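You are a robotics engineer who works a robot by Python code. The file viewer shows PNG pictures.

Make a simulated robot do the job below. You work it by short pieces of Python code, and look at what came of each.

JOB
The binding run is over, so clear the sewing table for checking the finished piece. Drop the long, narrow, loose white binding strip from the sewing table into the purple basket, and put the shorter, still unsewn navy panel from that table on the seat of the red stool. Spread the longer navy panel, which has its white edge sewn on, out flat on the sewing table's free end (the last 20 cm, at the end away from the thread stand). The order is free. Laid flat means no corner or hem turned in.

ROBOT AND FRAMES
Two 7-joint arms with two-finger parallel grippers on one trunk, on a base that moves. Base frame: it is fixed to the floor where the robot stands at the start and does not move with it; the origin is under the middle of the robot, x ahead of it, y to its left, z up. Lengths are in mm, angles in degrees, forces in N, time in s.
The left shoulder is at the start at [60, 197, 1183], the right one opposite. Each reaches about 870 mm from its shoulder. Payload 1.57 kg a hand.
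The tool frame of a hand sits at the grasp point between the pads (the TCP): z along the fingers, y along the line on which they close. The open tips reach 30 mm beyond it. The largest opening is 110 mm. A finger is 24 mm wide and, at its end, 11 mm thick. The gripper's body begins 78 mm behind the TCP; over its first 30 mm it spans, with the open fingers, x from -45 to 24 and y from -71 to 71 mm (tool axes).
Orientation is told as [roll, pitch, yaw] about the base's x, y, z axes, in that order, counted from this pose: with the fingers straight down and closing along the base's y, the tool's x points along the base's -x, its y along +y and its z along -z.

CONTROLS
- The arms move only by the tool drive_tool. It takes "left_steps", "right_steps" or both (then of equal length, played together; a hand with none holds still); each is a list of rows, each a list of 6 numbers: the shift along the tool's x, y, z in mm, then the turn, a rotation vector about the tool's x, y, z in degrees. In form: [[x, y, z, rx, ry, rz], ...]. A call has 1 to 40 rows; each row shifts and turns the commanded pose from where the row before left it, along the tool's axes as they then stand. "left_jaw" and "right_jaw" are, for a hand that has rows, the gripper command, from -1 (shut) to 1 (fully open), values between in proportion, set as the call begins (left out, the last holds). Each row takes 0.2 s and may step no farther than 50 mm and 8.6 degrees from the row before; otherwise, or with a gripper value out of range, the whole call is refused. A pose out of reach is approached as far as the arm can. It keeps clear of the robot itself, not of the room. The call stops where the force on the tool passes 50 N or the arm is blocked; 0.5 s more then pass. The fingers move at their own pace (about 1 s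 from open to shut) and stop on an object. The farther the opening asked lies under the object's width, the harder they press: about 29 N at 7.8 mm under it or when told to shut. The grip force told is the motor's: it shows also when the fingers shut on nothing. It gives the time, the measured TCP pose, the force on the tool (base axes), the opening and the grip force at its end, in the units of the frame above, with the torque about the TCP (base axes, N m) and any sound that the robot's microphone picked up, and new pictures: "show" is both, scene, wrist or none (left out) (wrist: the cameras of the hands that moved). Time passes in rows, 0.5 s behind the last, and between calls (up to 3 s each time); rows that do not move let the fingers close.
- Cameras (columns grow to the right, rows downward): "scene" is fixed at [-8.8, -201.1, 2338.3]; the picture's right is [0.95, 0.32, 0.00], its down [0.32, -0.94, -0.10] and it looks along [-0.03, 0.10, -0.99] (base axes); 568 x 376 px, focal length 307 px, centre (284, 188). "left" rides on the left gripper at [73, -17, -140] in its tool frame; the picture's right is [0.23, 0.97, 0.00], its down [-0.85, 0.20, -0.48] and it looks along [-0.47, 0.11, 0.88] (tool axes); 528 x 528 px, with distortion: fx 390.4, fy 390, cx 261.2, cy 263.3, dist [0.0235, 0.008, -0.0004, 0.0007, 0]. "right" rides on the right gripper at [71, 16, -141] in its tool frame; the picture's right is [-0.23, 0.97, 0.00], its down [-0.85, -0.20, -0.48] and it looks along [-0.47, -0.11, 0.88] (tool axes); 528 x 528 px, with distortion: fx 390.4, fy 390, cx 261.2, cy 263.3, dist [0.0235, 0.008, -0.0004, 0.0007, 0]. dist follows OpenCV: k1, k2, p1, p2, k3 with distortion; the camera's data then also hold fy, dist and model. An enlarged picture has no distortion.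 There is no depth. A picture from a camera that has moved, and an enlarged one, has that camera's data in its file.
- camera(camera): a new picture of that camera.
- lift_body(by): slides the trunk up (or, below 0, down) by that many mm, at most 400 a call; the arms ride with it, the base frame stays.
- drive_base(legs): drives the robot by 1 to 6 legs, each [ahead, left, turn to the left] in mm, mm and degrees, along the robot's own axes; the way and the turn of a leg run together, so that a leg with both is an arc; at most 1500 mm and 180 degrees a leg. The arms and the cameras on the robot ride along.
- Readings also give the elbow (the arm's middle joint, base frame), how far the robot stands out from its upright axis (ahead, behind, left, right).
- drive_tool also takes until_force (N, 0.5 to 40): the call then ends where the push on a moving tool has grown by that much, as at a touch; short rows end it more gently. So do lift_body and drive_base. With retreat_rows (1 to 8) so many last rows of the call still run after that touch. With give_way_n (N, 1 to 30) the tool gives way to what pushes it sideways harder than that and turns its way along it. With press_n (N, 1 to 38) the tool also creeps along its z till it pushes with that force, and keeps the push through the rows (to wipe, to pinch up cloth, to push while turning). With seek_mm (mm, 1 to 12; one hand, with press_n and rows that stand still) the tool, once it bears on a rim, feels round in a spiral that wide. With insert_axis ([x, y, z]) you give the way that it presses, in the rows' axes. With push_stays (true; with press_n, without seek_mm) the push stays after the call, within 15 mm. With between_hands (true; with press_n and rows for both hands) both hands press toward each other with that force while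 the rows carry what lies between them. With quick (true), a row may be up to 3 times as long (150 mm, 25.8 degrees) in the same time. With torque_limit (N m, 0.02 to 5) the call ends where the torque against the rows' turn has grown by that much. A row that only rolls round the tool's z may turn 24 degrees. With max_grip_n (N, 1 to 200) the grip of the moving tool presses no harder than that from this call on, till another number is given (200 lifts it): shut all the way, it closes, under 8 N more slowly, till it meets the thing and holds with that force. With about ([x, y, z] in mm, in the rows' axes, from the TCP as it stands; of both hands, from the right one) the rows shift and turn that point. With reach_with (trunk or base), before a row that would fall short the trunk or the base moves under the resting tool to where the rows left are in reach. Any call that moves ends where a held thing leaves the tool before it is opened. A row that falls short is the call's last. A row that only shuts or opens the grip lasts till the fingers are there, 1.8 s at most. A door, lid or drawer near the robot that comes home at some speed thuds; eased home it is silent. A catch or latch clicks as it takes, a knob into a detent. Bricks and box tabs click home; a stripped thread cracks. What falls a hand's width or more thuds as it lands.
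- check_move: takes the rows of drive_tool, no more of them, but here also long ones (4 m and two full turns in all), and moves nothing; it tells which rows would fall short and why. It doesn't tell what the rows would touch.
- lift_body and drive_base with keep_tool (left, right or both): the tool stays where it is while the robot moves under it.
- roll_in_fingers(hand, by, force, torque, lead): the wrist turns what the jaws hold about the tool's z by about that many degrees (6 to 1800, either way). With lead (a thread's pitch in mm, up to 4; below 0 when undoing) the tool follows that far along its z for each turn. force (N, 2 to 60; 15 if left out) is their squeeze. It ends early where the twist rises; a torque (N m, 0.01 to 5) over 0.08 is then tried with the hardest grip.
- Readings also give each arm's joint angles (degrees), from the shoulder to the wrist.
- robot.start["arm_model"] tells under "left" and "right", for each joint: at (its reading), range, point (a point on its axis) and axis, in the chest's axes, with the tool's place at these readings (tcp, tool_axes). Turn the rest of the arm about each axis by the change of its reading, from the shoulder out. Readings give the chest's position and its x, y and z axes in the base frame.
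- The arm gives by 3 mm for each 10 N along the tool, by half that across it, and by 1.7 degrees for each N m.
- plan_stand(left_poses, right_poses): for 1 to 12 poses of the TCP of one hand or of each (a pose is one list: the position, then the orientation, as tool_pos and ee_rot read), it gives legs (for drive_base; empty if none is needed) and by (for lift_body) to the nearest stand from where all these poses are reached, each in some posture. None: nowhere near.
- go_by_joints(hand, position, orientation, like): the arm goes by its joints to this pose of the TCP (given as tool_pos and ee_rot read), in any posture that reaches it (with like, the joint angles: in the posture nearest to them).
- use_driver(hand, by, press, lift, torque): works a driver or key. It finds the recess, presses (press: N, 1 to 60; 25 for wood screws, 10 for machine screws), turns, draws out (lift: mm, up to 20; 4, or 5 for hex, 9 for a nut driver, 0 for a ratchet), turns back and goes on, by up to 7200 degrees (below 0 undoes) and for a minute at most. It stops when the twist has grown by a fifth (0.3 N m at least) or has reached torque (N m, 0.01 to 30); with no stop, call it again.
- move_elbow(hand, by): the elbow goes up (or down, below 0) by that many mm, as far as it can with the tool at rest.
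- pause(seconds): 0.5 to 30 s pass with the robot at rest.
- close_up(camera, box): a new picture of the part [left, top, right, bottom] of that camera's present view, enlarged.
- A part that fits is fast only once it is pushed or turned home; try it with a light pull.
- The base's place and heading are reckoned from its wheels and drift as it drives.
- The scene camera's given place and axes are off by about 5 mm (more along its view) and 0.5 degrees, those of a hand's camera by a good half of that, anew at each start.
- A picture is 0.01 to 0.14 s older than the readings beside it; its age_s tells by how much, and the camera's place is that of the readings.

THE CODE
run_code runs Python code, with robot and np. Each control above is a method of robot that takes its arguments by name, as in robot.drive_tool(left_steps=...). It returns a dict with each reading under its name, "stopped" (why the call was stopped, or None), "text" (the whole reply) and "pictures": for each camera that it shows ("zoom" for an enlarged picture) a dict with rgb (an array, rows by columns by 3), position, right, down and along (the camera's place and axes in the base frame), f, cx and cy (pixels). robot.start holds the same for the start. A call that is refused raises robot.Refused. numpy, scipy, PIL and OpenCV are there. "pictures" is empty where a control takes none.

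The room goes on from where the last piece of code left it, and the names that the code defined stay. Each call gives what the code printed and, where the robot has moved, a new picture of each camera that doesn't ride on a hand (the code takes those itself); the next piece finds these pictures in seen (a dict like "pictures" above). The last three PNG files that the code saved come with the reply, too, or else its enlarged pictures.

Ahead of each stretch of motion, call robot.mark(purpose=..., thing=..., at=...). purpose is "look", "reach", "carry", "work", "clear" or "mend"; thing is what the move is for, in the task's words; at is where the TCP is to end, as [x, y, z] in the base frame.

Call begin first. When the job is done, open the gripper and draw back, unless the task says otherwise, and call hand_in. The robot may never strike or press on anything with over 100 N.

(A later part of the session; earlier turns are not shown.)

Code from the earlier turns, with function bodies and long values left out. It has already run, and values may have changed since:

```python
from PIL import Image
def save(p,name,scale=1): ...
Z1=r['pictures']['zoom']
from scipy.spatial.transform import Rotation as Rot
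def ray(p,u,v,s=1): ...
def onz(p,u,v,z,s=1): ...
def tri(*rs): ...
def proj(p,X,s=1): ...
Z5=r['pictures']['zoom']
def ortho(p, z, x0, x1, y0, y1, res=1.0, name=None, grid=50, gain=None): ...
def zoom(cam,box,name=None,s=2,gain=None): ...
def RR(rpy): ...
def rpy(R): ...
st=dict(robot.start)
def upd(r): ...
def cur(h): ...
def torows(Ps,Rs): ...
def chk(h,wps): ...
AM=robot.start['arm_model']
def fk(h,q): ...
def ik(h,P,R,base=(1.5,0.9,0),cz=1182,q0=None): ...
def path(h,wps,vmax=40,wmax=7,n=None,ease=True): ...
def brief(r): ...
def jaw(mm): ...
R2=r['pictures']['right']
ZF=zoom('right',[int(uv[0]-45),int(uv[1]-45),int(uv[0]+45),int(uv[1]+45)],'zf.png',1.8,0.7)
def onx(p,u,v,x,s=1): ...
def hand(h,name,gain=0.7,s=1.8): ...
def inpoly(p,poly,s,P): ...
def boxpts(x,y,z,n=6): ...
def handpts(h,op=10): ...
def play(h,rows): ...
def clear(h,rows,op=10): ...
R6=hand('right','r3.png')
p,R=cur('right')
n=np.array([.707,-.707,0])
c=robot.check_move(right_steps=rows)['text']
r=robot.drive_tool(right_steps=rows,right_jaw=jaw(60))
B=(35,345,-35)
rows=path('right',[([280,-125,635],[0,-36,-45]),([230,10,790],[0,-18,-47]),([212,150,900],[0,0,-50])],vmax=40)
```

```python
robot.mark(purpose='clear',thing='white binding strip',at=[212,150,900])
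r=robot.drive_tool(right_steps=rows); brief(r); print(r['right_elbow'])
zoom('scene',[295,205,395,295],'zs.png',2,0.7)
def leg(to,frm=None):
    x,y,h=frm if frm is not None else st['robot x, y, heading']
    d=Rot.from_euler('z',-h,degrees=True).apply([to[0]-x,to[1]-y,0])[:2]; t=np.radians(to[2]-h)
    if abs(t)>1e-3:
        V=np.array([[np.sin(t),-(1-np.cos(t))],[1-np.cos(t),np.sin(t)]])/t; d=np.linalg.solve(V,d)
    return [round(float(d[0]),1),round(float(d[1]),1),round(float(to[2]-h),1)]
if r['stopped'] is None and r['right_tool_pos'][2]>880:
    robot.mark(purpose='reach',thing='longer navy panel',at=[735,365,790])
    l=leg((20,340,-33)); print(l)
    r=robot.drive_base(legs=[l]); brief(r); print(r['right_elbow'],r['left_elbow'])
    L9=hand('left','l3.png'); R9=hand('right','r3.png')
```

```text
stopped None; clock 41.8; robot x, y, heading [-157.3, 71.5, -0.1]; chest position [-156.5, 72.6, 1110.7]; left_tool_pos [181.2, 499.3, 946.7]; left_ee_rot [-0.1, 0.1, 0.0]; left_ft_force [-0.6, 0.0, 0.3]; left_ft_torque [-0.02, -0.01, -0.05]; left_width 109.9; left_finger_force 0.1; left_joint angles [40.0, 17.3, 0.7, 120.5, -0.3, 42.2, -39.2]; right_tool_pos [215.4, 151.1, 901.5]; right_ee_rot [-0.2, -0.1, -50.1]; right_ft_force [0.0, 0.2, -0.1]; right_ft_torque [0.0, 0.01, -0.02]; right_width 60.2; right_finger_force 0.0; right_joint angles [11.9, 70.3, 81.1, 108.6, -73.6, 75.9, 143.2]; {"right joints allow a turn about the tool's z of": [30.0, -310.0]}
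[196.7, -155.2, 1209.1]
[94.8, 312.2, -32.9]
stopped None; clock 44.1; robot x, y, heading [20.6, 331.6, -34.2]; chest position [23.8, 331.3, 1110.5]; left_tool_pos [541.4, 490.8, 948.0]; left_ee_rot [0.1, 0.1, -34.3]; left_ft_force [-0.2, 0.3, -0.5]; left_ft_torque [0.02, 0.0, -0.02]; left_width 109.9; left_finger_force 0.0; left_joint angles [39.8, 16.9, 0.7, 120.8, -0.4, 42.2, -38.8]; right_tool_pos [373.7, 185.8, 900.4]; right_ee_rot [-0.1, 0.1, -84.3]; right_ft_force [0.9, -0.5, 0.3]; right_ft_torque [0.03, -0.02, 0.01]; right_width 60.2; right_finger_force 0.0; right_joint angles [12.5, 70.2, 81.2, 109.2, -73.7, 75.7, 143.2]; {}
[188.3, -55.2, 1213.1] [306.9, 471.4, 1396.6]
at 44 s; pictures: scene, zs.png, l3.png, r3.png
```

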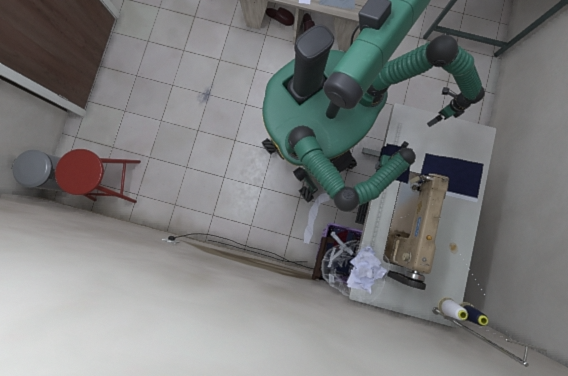

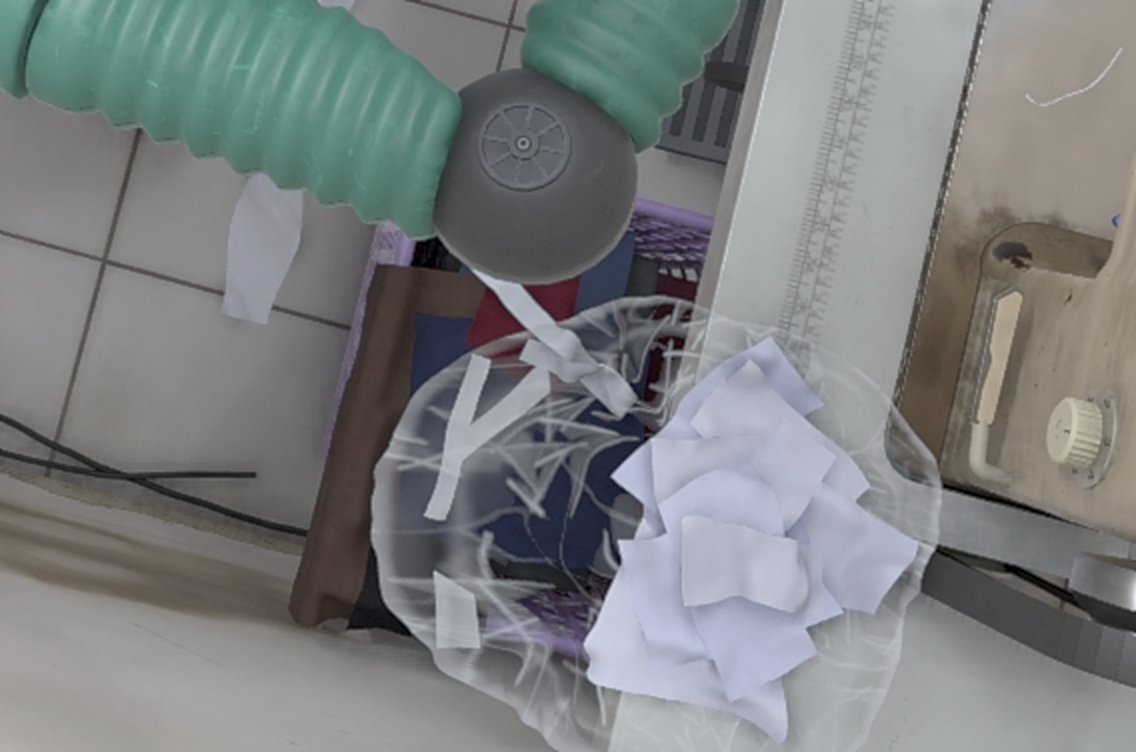

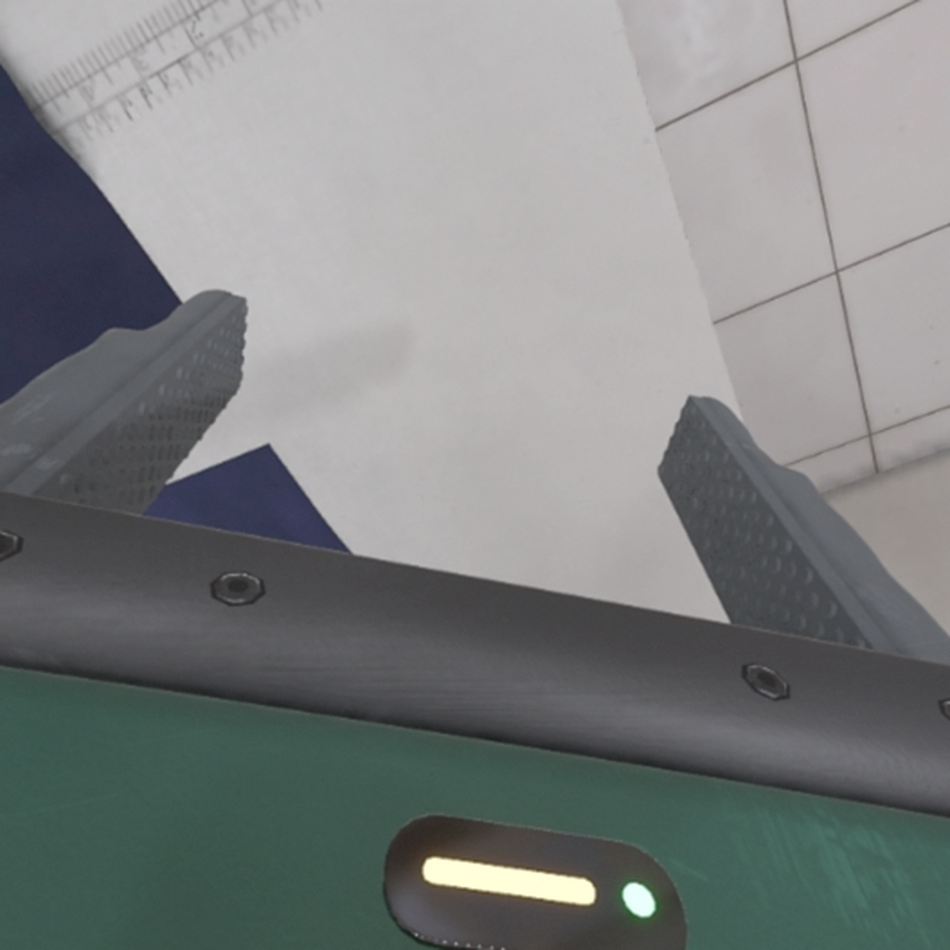

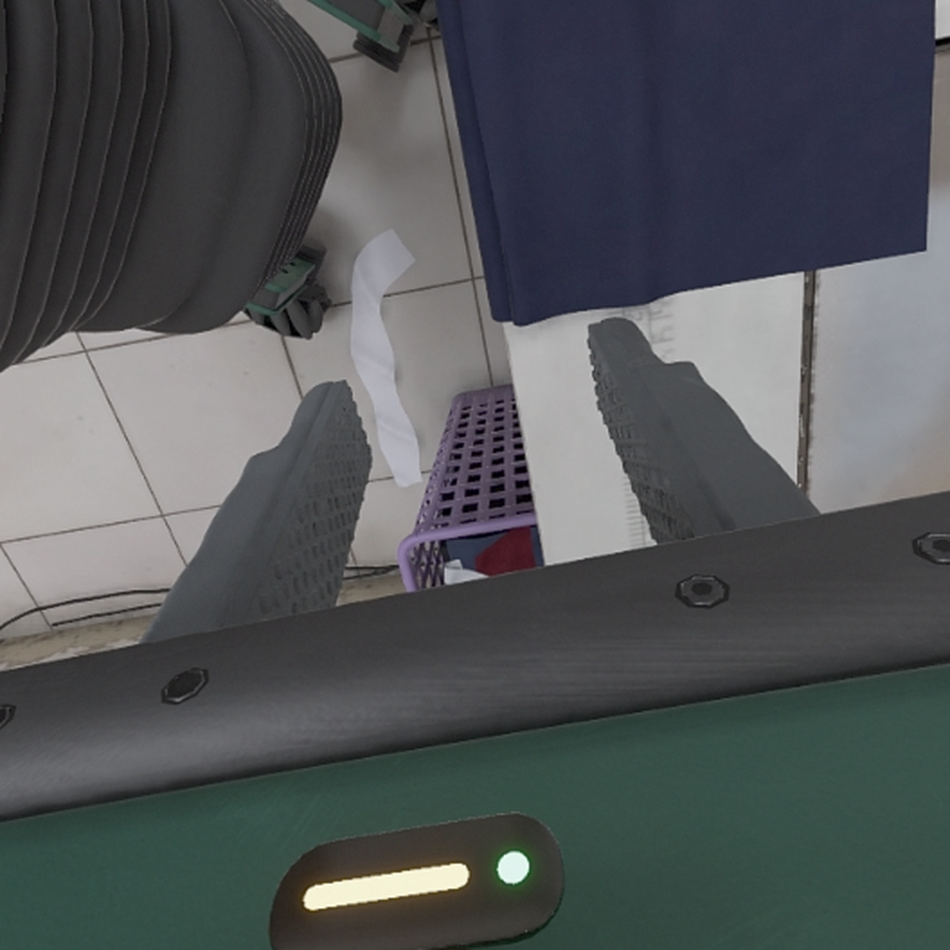

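```python
ZT2=zoom('scene',[360,80,520,215]); ortho(ZT2,760,280,980,50,750,0.7,'o1.png',gain=0.6)
print('long corner L',onz(L9,270,444,760.5,1.8),'scene',onz(Z1,537,249,760.5,2))
print('edge L',onz(L9,655,128,760,1.8),onz(L9,714,322,760,1.8))
print('short corner R',onz(R9,926,250,760.5,1.8),onz(R9,520,325,766,1.8),onz(R9,650,303,766,1.8),onz(R9,655,30,766,1.8))
zoom('scene',[305,215,375,275],'zs.png',2,0.7)
ZH=zoom('scene',[415,75,495,140],'zh.png',2,0.7)
p,R=cur('left'); print(proj(ZH,p+R.apply([[0,-60,30],[0,60,30]]),2))
```

```text
long corner L [582.6 365.5 760.5] scene [582.2 366.6 760.5]
edge L [511.5 586.2 760. ] [601.8 592.6 760. ]
short corner R [547.3 183.1 760.5] [391.4 176.6 766. ] [442.6 178.6 766. ] [444.5 268.4 766. ]
[[282.7 593.7]
 [506.6 423.5]]
at 44 s; pictures: o1.png, zs.png, zh.png
```

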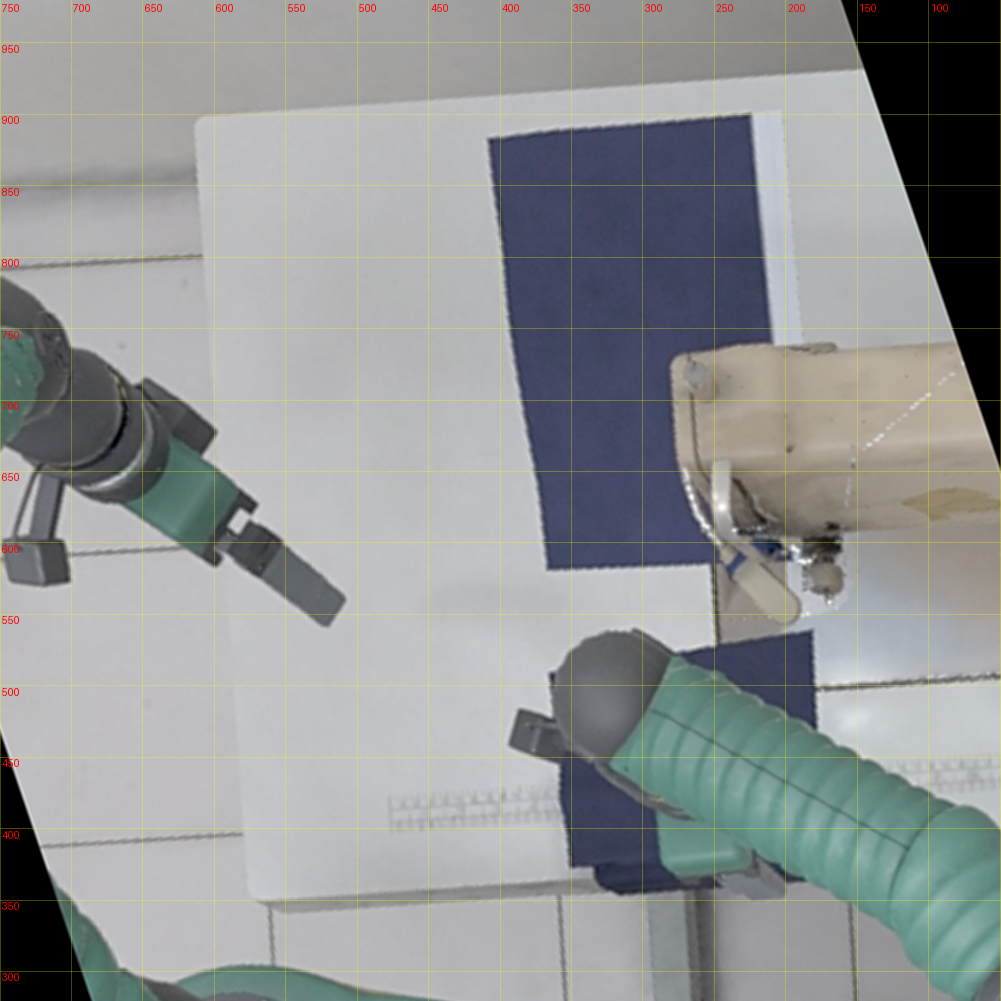

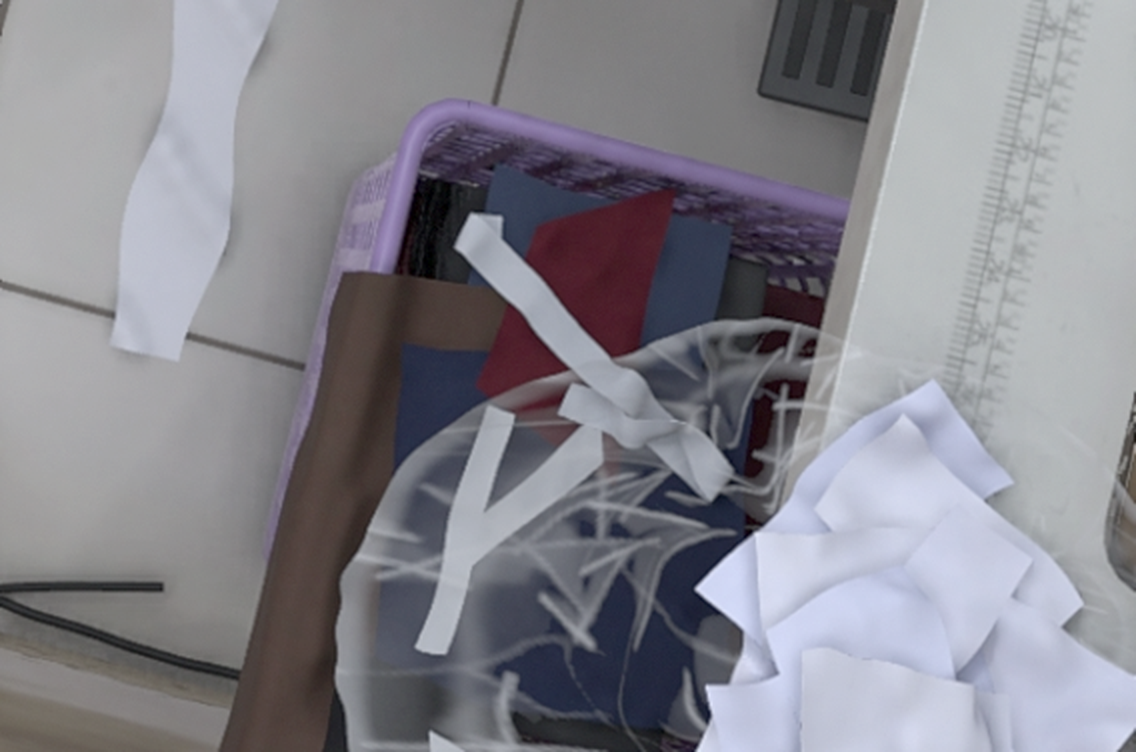

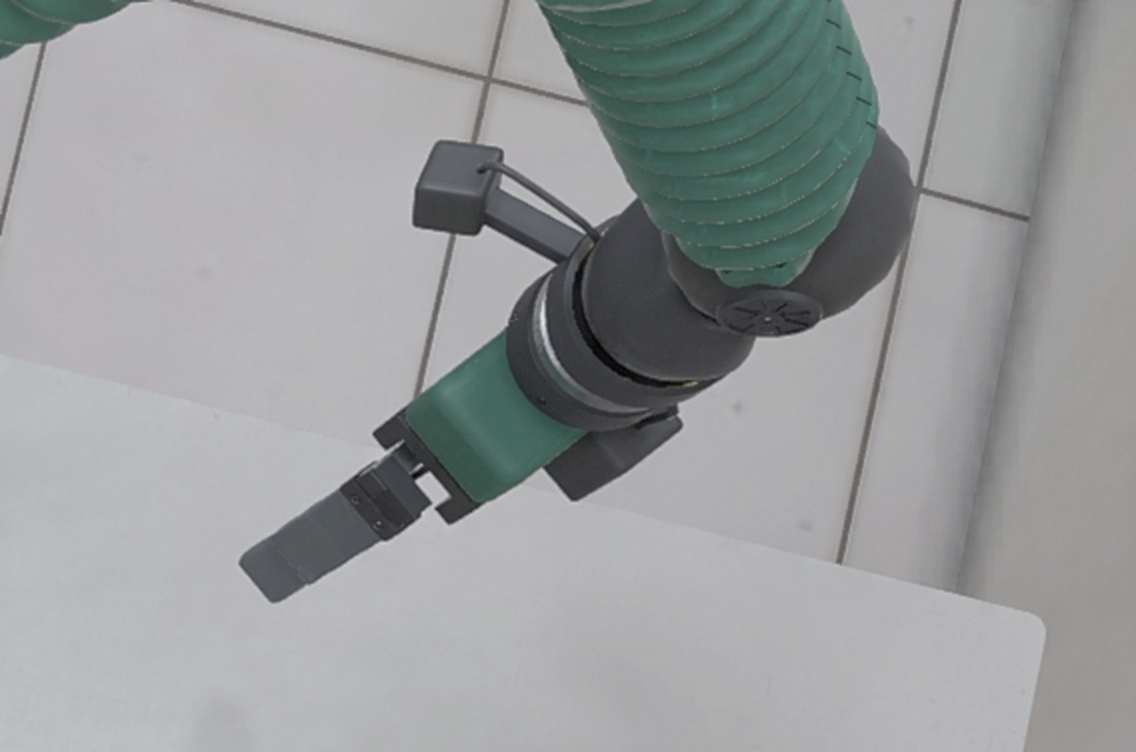

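```python
rows=path('left',[([715,375,850],[0,0,-80]),([734,363,799],[0,0,-84])],vmax=35)
c=robot.check_move(left_steps=rows)['text']; print(len(rows),c)
print(chk('left',[([734,363,790],[0,0,-84]),([705,570,790],[0,0,-84])])['text'])
if c.startswith('every'):
    robot.mark(purpose='reach',thing='longer navy panel',at=[734,363,790])
    r=robot.drive_tool(left_steps=rows); brief(r)
    r=robot.drive_tool(left_steps=[[0,0,2,0,0,0]]*9,until_force=3); brief(r)
    L10=hand('left','l3.png')
    ZT2=zoom('scene',[380,90,520,215]); ortho(ZT2,760,450,980,100,700,0.6,'o1.png',gain=0.6)
```

```text
11 every row is in reach
every row is in reach
stopped None; clock 47.3; robot x, y, heading [20.7, 331.9, -34.1]; chest position [25.1, 332.1, 1109.9]; left_tool_pos [733.6, 364.3, 799.4]; left_ee_rot [-0.3, -0.1, -83.8]; left_ft_force [-0.3, -0.2, -0.1]; left_ft_torque [-0.01, -0.03, 0.0]; left_width 109.9; left_finger_force 0.0; left_joint angles [30.1, 65.1, 10.9, 64.5, -12.4, 51.5, -67.3]; right_tool_pos [375.9, 188.2, 900.2]; right_ee_rot [-0.2, -0.1, -84.4]; right_ft_force [0.1, 0.4, -0.1]; right_ft_torque [-0.04, 0.03, 0.03]; right_width 60.2; right_finger_force 0.0; right_joint angles [12.0, 70.2, 81.1, 108.9, -73.7, 75.8, 143.4]; {"left joints allow a turn about the tool's z of": [120.0, -270.0]}
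stopped stopped in row 7 (left hand): the force on the tool changed by as much as was asked; the commanded pose now lies on the row's line, as far along as the tool got; clock 49.1; robot x, y, heading [20.7, 331.9, -34.1]; chest position [25.0, 332.1, 1109.8]; left_tool_pos [734.1, 365.5, 792.5]; left_ee_rot [-0.1, 0.0, -83.9]; left_ft_force [-0.5, 0.5, 0.1]; left_ft_torque [0.04, -0.02, 0.01]; left_width 109.9; left_finger_force 0.3; left_joint angles [30.1, 66.1, 10.8, 64.0, -12.5, 50.9, -67.4]; right_tool_pos [376.0, 188.3, 900.2]; right_ee_rot [-0.2, -0.1, -84.4]; right_ft_force [0.4, -0.8, 0.3]; right_ft_torque [0.03, -0.01, -0.01]; right_width 60.2; right_finger_force 0.0; right_joint angles [12.0, 70.2, 81.1, 108.8, -73.7, 75.8, 143.4]; {"left joints allow a turn about the tool's z of": [120.0, -270.0], 'stopped in row 7 (left hand)': "the force on the tool changed by as much as was asked; the commanded pose now lies on the row's line, as far along as the tool got"}
at 49 s; pictures: scene, l3.png, o1.png
```

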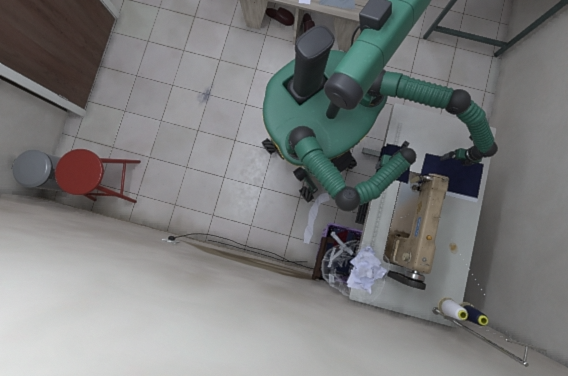

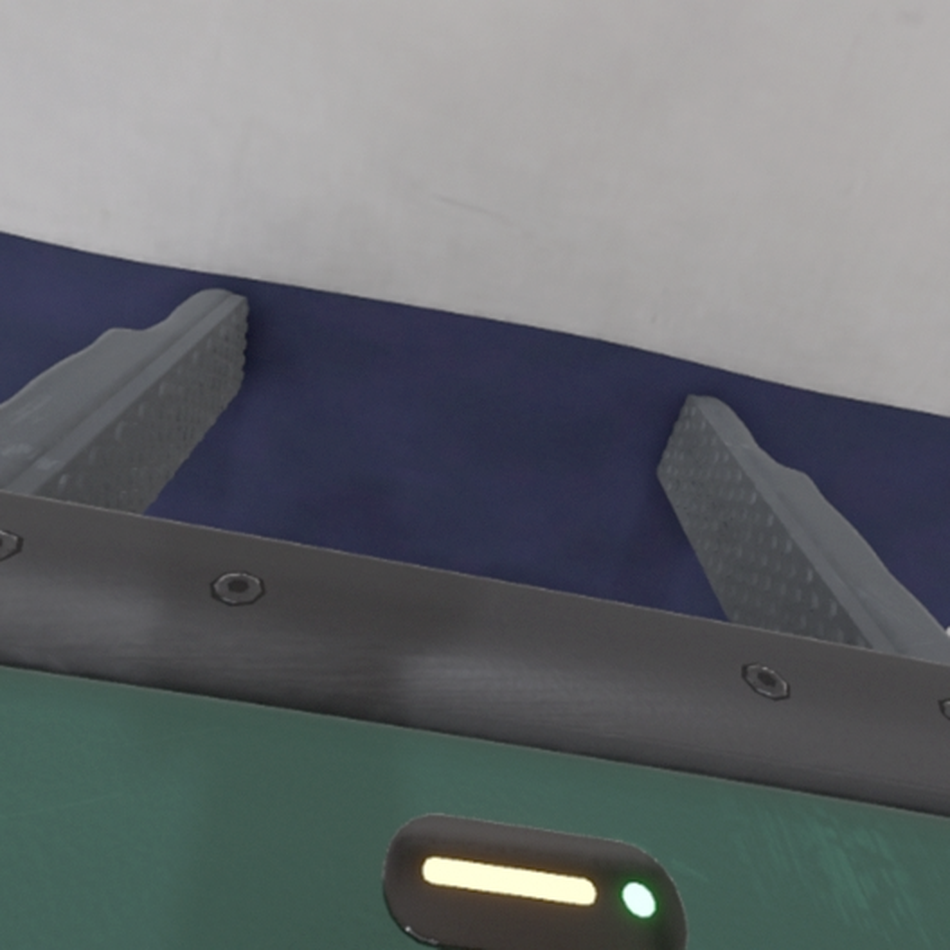

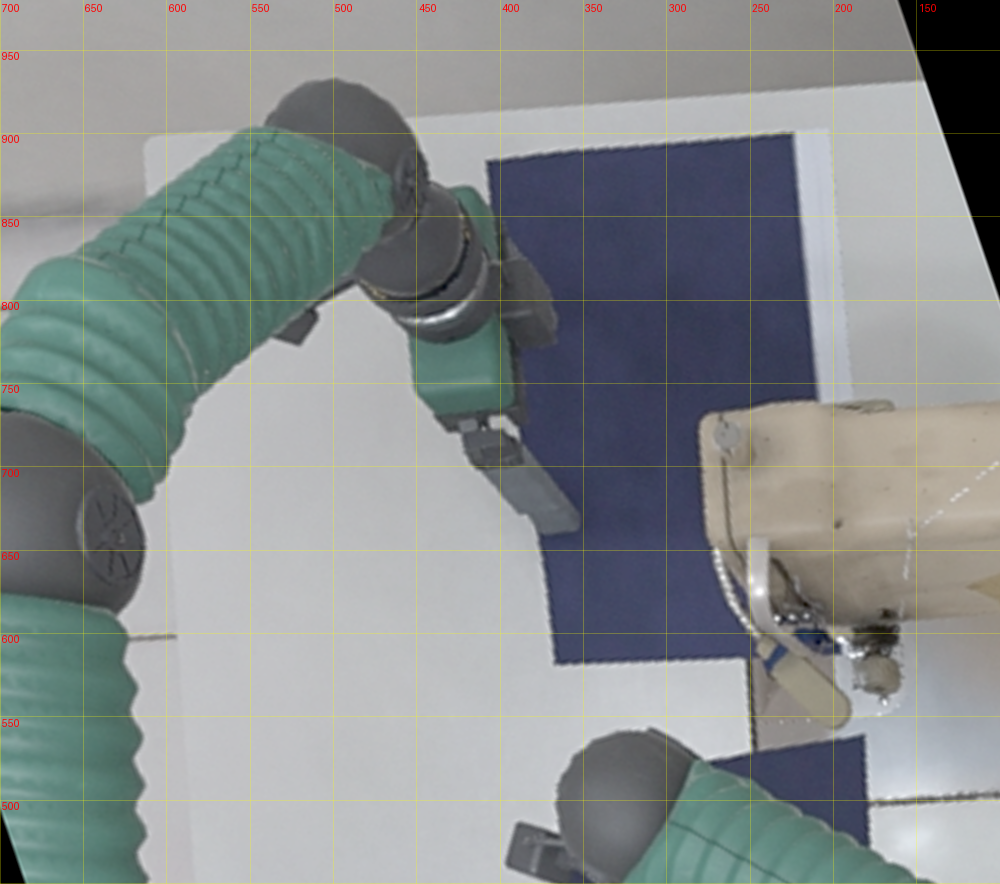

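```python
robot.mark(purpose='work',thing='longer navy panel',at=[712,571,792])
rows=[[0]*6]*4+[[s,0,0,0,0,0] for s in (3,5,7,7,7,7,4)]
r=robot.drive_tool(left_steps=rows,press_n=5,push_stays=True); brief(r)
L11=hand('left','l3.png')
ZT2=zoom('scene',[380,90,520,215]); ortho(ZT2,760,450,980,100,700,0.6,'o1.png',gain=0.6)
```

```text
stopped None; clock 51.7; robot x, y, heading [20.7, 331.9, -34.1]; chest position [23.9, 333.0, 1111.3]; left_tool_pos [729.1, 403.5, 791.6]; left_ee_rot [0.1, -0.3, -83.8]; left_ft_force [-0.3, -1.4, 5.1]; left_ft_torque [-0.03, -0.1, -0.02]; left_width 109.8; left_finger_force 0.1; left_joint angles [34.4, 64.4, 10.9, 68.0, -12.6, 48.5, -70.9]; right_tool_pos [375.6, 188.0, 900.4]; right_ee_rot [-0.1, -0.1, -84.4]; right_ft_force [-0.2, -0.4, -0.3]; right_ft_torque [0.04, -0.01, 0.0]; right_width 60.2; right_finger_force 0.0; right_joint angles [11.9, 70.3, 81.1, 108.8, -73.7, 75.8, 143.4]; {'left_still pressing with': 5, "left joints allow a turn about the tool's z of": [120.0, -280.0]}
at 52 s; pictures: scene, l3.png, o1.png
```

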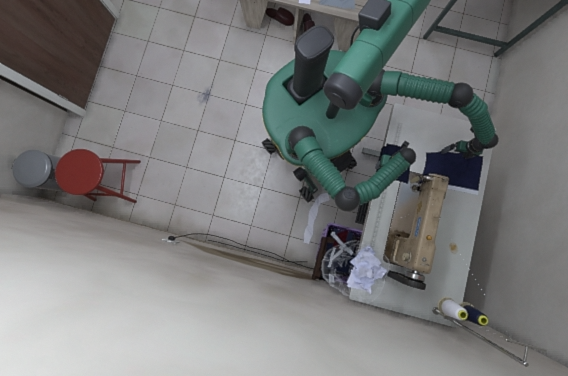

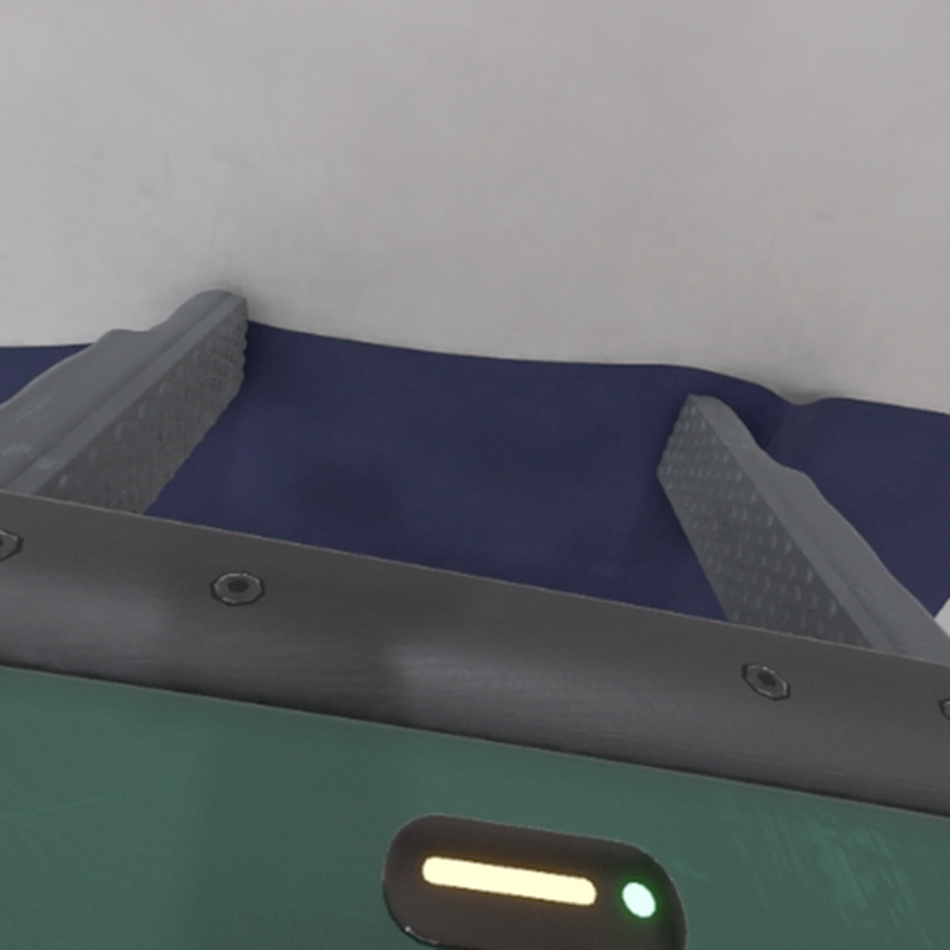

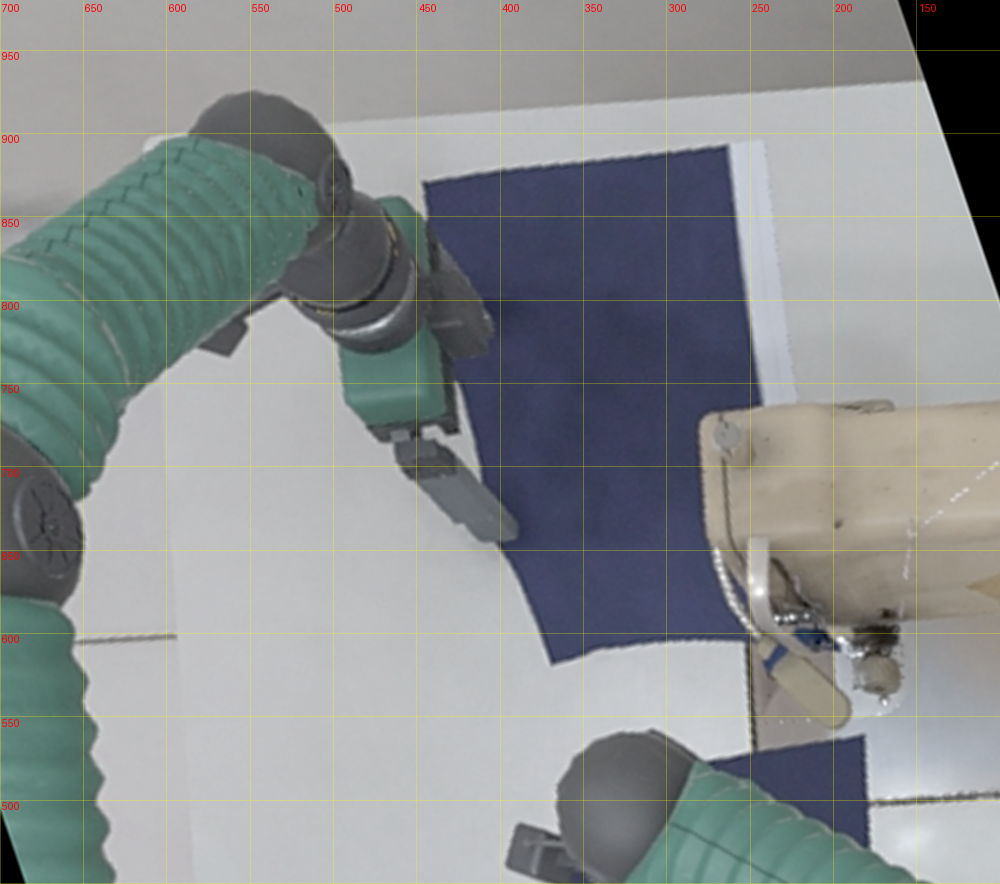

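```python
Z5b=zoom('scene',[395,160,455,200],'z5b.png',2,0.7)
q=dict(Z5);q['rgb']=(255*(Z5['rgb']/255.)**0.7).astype(np.uint8);save(q,'z5a.png',2)
Z1b=zoom('scene',[400,135,500,210],'z1b.png',2,0.5)
```

```text
at 52 s; pictures: z5b.png, z5a.png, z1b.png
```

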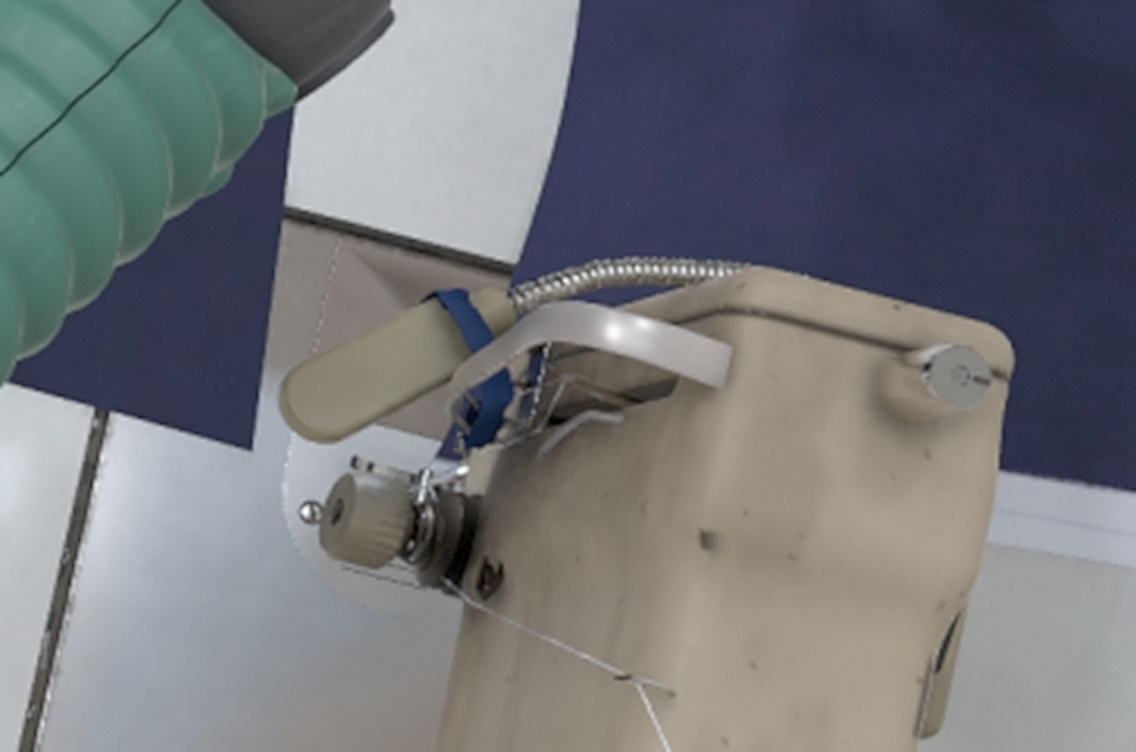

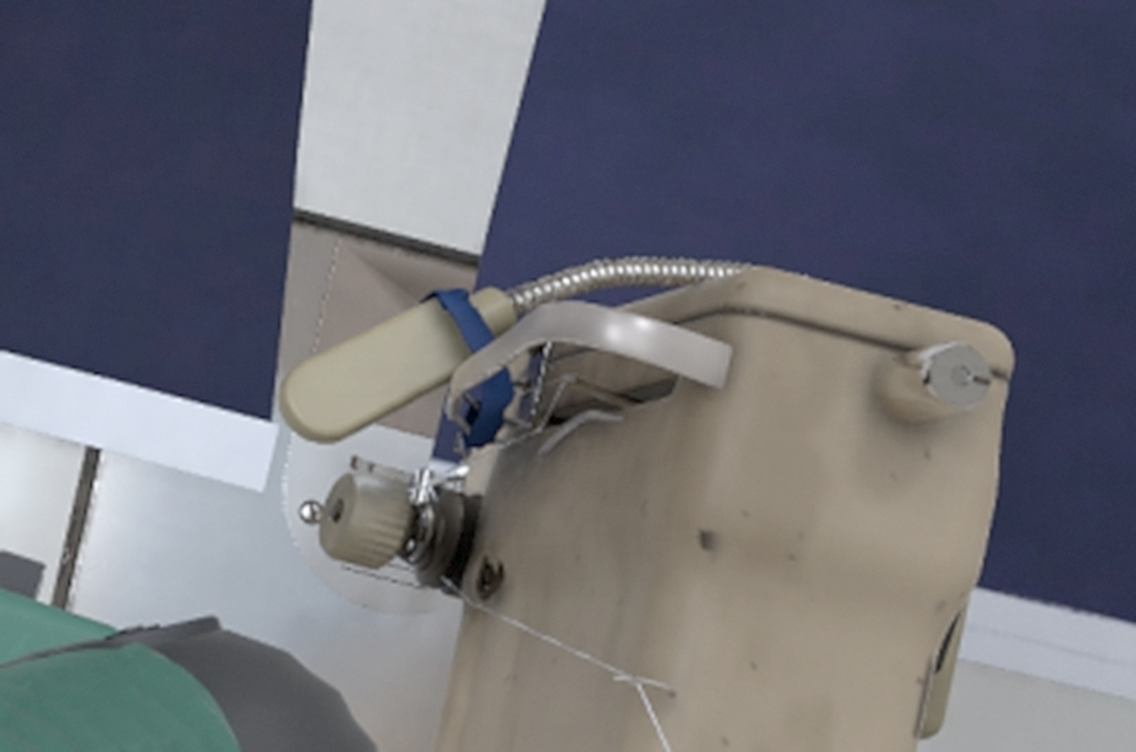

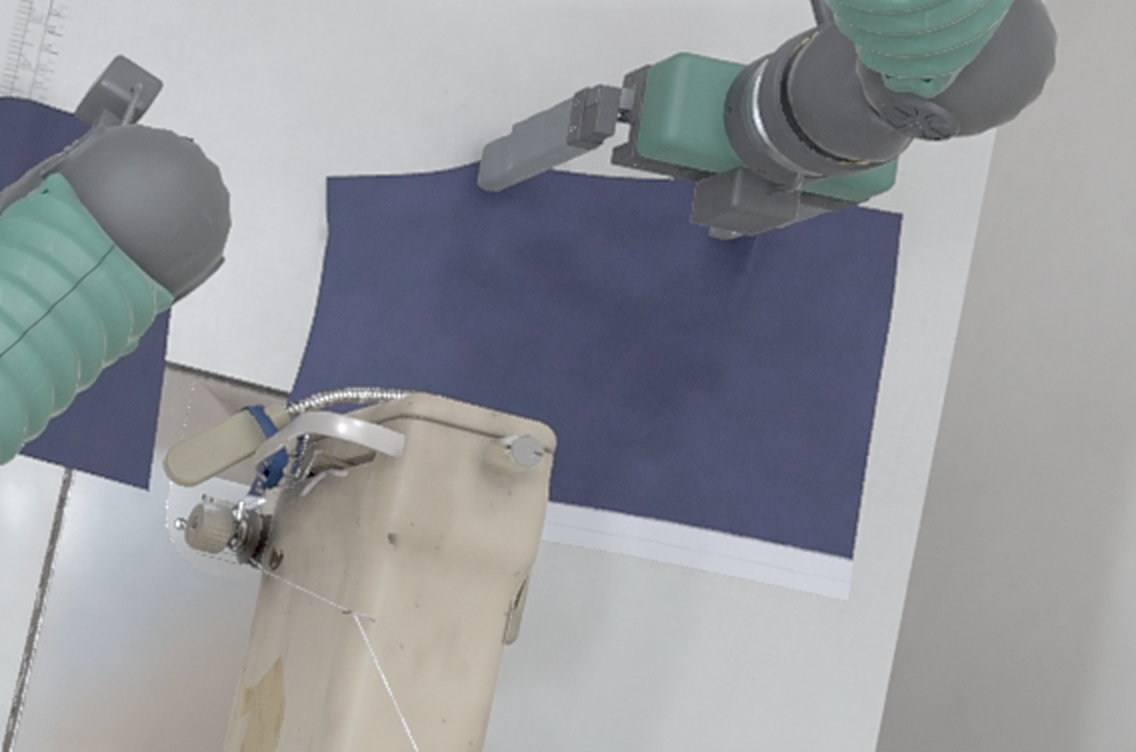

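```python
im=Image.fromarray(ZF['rgb']).crop((170,170,370,370)).resize((1000,1000),Image.LANCZOS).rotate(168,Image.BICUBIC); im.save('foot.png')
r=robot.pause(seconds=1); brief(r)
for nm,uv in dict(toeR=(412,377),toeL=(468,363),hingeL=(507,420),hingeR=(410,440),cornerR=(375,418),navy=(548,380)).items():
    print(nm,onx(R2 if 0 else ZF,*uv,565,1.8),onx(ZF,*uv,575,1.8),onx(ZF,*uv,585,1.8))
print(onz(Z5b,353,463,763,2),onz(Z5b,425,480,768,2),onz(Z5b,465,470,763,2),onz(Z5,432,460,761,2),onz(Z5b,437,457,761,2))
for uv in ((848,599),(853,558),(902,213),(328,177),(550,502),(545,540)): print(onz(Z1b,*uv,760.5,2))
```

```text
stopped None; clock 52.7; robot x, y, heading [20.7, 331.9, -34.1]; chest position [24.0, 332.9, 1111.3]; left_tool_pos [729.0, 403.9, 791.6]; left_ee_rot [0.1, -0.3, -83.8]; left_ft_force [-0.8, -2.7, 5.1]; left_ft_torque [-0.03, -0.09, -0.02]; left_width 109.8; left_finger_force 0.1; left_joint angles [34.4, 64.3, 10.9, 68.1, -12.6, 48.5, -70.9]; right_tool_pos [375.6, 188.0, 900.3]; right_ee_rot [-0.1, -0.1, -84.4]; right_ft_force [-0.5, -0.4, 0.0]; right_ft_torque [0.0, 0.03, -0.01]; right_width 60.2; right_finger_force 0.0; right_joint angles [11.9, 70.3, 81.1, 108.8, -73.7, 75.8, 143.4]; {'left_mean force': [-0.76, -2.47, 4.45], 'left_still pressing with': 5, 'right_mean force': [-0.01, 0.1, 0.09]}
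toeR [565.  185.1 762.6] [575.  185.1 760. ] [585.  185.1 757.5]
toeL [565.  191.4 762.4] [575.  191.6 759.9] [585.  191.7 757.4]
hingeL [565.  194.2 769.7] [575.  194.4 767.4] [585.  194.7 765. ]
hingeR [565.  183.4 769.5] [575.  183.4 767.1] [585.  183.4 764.8]
cornerR [565.  180.2 766.2] [575.  180.1 763.7] [585.  180.  761.3]
navy [565.  199.5 766.3] [575.  199.8 763.9] [585.  200.2 761.4]
[567.1 185.6 763. ] [585.3 186.2 768. ] [596.8 193.6 763. ] [588.2 193.9 761. ] [589.3 195.1 761. ]
[897.  242.6 760.5]
[894.  264.  760.5]
[871.2 447.  760.5]
[582.6 369.2 760.5]
[738.3 241.8 760.5]
[741.2 221.9 760.5]
at 53 s; pictures: scene, foot.png
```

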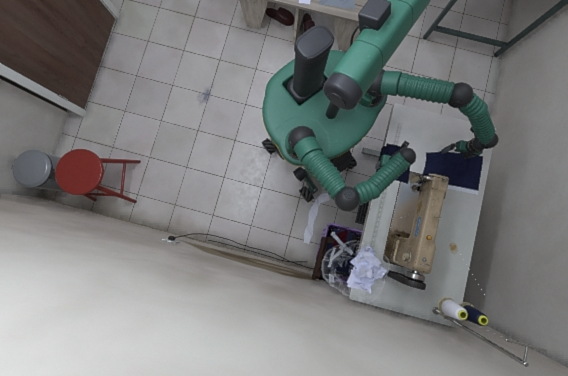

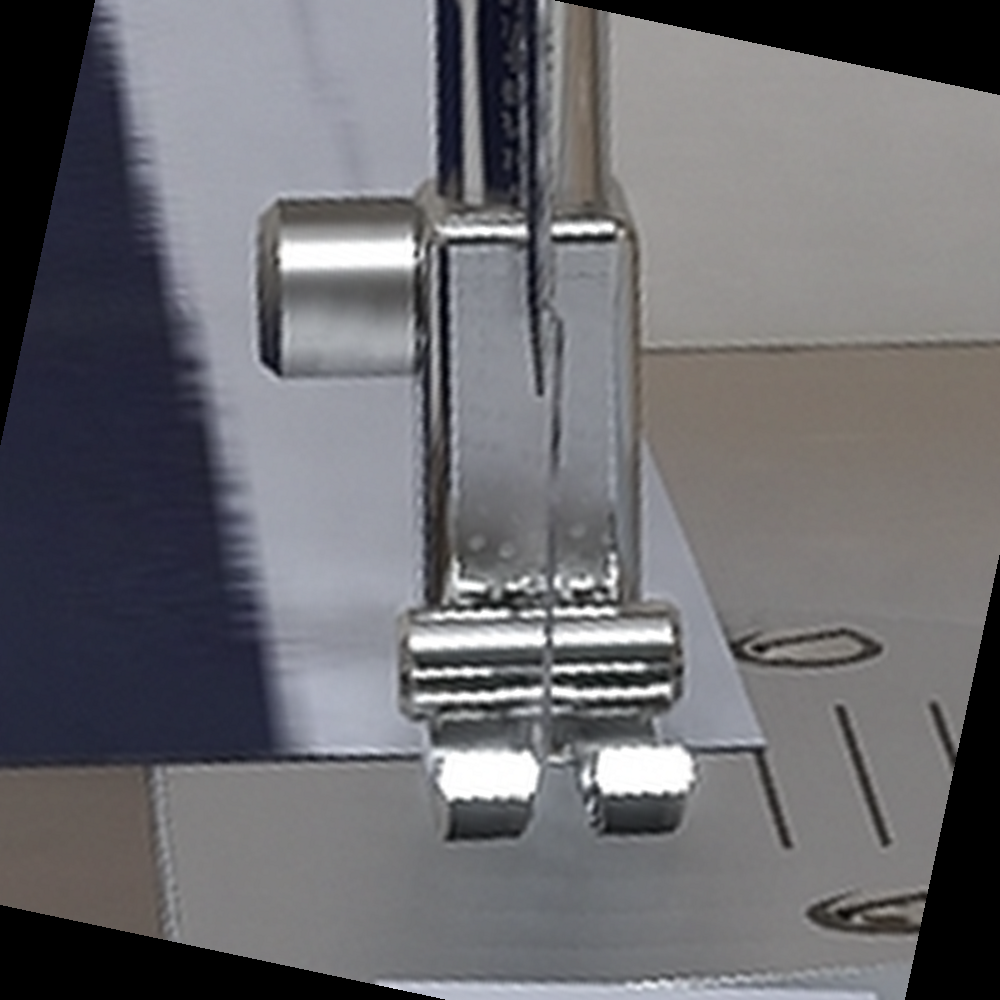

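```python
OB={'head':boxpts((500,625),(100,205),(820,1045),14),'lever':boxpts((615,670),(120,190),(850,1000),10)}
rows=path('left',[([729,400,812],[0,0,-84]),([722,300,822],[0,0,-82]),([720,236,812],[0,0,-80]),([720,232,797],[0,0,-80])],vmax=25)
print(len(rows),clear('left',rows,80),robot.check_move(left_steps=rows+[[0,0,5,0,0,0]]+[[0,5,0,0,0,0]]*8)['text'])
bx=(24,332.9,-34.1)
for P in ([720,232,792],[745,236,792],[760,239,792]): print(ik('left',P,RR([0,0,-80]),bx,1111))
print(st['left_elbow'],st['right_elbow'])
```

```text
11 {'head': 27, 'lever': 5} every row is in reach
(array([ 15.3,  72.7,  10. ,  50.8, -11.3,  57.4, -52. ]), 0.0, array([ 470. ,  357.1, 1172.2]), array([ 720. ,  231.9, 1035. ]))
(array([ 15.5,  79.8,  10.6,  35.7, -11.5,  65.2, -54.6]), 0.1, array([ 475.1,  356.3, 1133.4]), array([ 745.,  236., 1035.]))
(array([ 14.5,  89.4,  11.2,  15.9, -11.6,  75. , -57.3]), 0.7, array([ 472.4,  351.5, 1081.2]), array([ 759.2,  239.2, 1035.1]))
[476.0, 457.6, 1214.8] [188.8, -51.2, 1209.1]
at 53 s; pictures: scene
```

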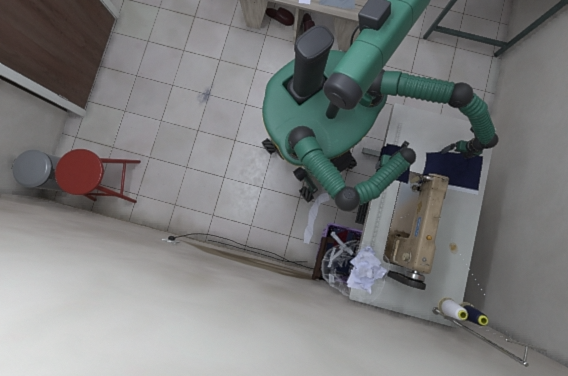

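```python
robot.mark(purpose='mend',thing='longer navy panel, corner caught under the presser foot',at=[726,233,792])
rows=path('left',[([729,402,810],[0,0,-84]),([727,340,820],[0,0,-82]),([726,258,812],[0,0,-80])],vmax=25)
r=robot.drive_tool(left_steps=rows[:2]); upd(r)
r=robot.drive_tool(left_steps=rows[2:],left_jaw=jaw(76)); brief(r)
L12=hand('left','l3.png')
Z1c=zoom('scene',[400,135,500,210],'z1b.png',2,0.5)
```

```text
stopped None; clock 55.4; robot x, y, heading [20.7, 331.9, -34.1]; chest position [25.8, 332.4, 1111.6]; left_tool_pos [726.2, 259.9, 808.1]; left_ee_rot [-0.4, 0.3, -80.5]; left_ft_force [0.1, -0.1, 0.3]; left_ft_torque [-0.01, 0.02, 0.0]; left_width 76.0; left_finger_force 0.1; left_joint angles [18.5, 68.3, 10.1, 55.5, -11.1, 57.3, -55.0]; right_tool_pos [376.1, 188.2, 900.2]; right_ee_rot [-0.2, -0.1, -84.4]; right_ft_force [-0.2, 0.3, -0.4]; right_ft_torque [-0.01, -0.04, -0.01]; right_width 60.2; right_finger_force 0.1; right_joint angles [12.0, 70.2, 81.1, 108.9, -73.7, 75.8, 143.5]; {"left joints allow a turn about the tool's z of": [130.0, -250.0]}
at 55 s; pictures: scene, l3.png, z1b.png
```

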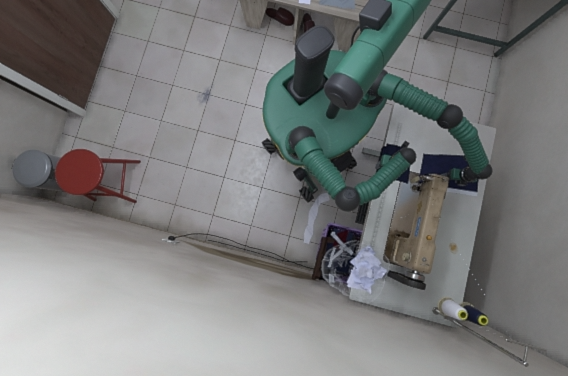

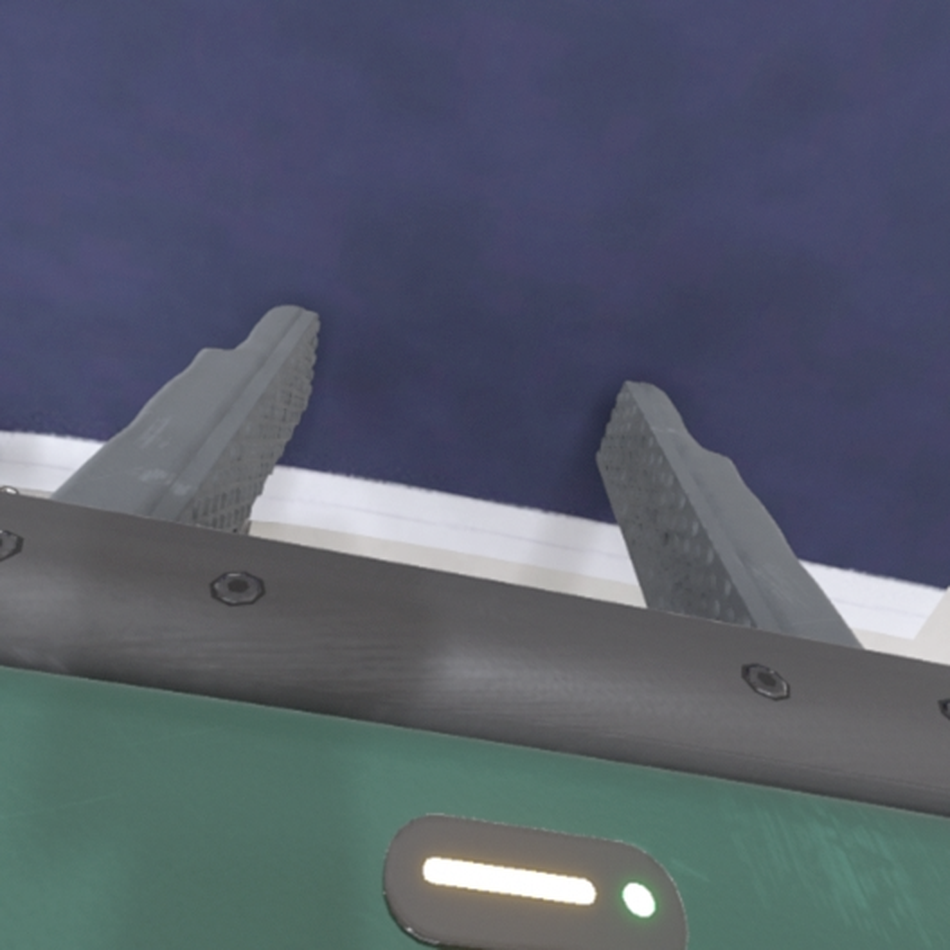

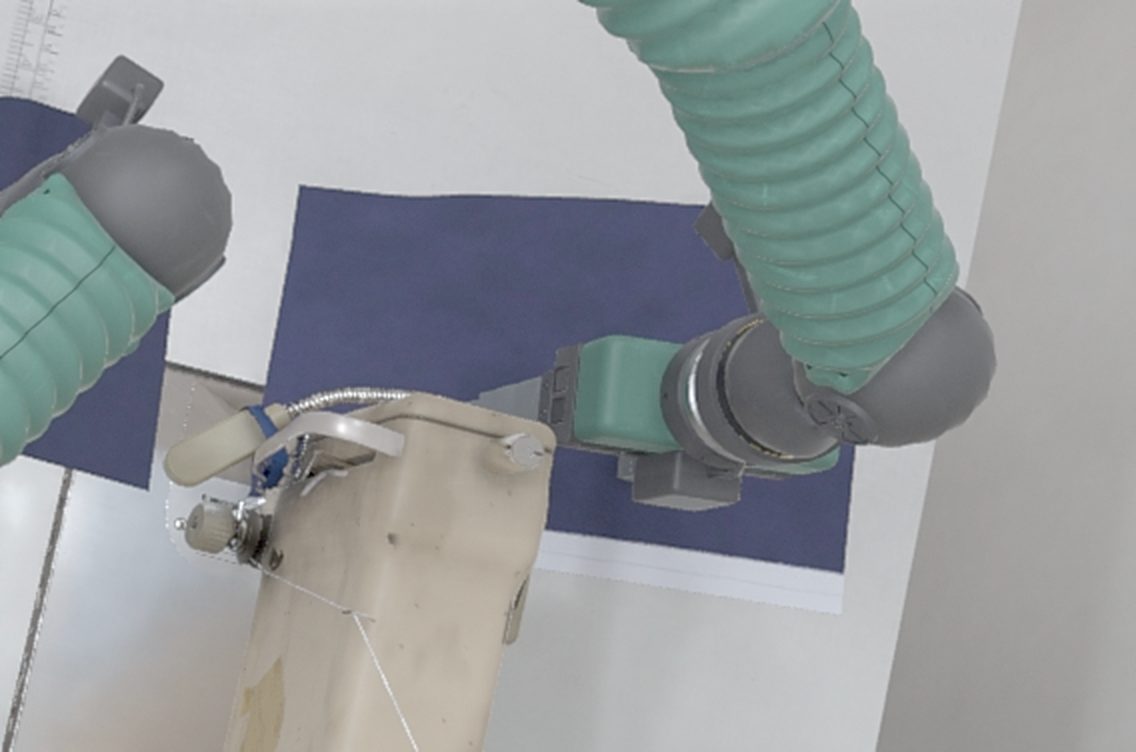

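```python
for uv in ((0,430),(105,440),(280,465),(612,523),(800,562),(945,586),(50,492),(255,520),(630,582),(915,638),(8,492)): print(uv,onz(L12,*uv,761,1.8))
for uv in ((840,613),(844,573),(300,185),(547,530),(535,568)): print(onz(Z1c,*uv,760.5,2))
ZL=zoom('left',[0,215,80,295],'zl.png',1.8,0.8)
```

```text
(0, 430) [604.1 195.9 761. ]
(105, 440) [632.4 204.3 761. ]
(280, 465) [681.9 216.2 761. ]
(612, 523) [783.4 236.6 761. ]
(800, 562) [845.6 246.8 761. ]
(945, 586) [893.4 256.9 761. ]
(50, 492) [619.9 180.  761. ]
(255, 520) [679.9 194.2 761. ]
(630, 582) [799.6 218.6 761. ]
(915, 638) [898.9 235.5 761. ]
(8, 492) [608.3 175.1 761. ]
[895.  234.3 760.5]
[891.6 255.  760.5]
[569.9 360.4 760.5]
[740.7 227.2 760.5]
[740.2 206.3 760.5]
at 55 s; pictures: zl.png
```

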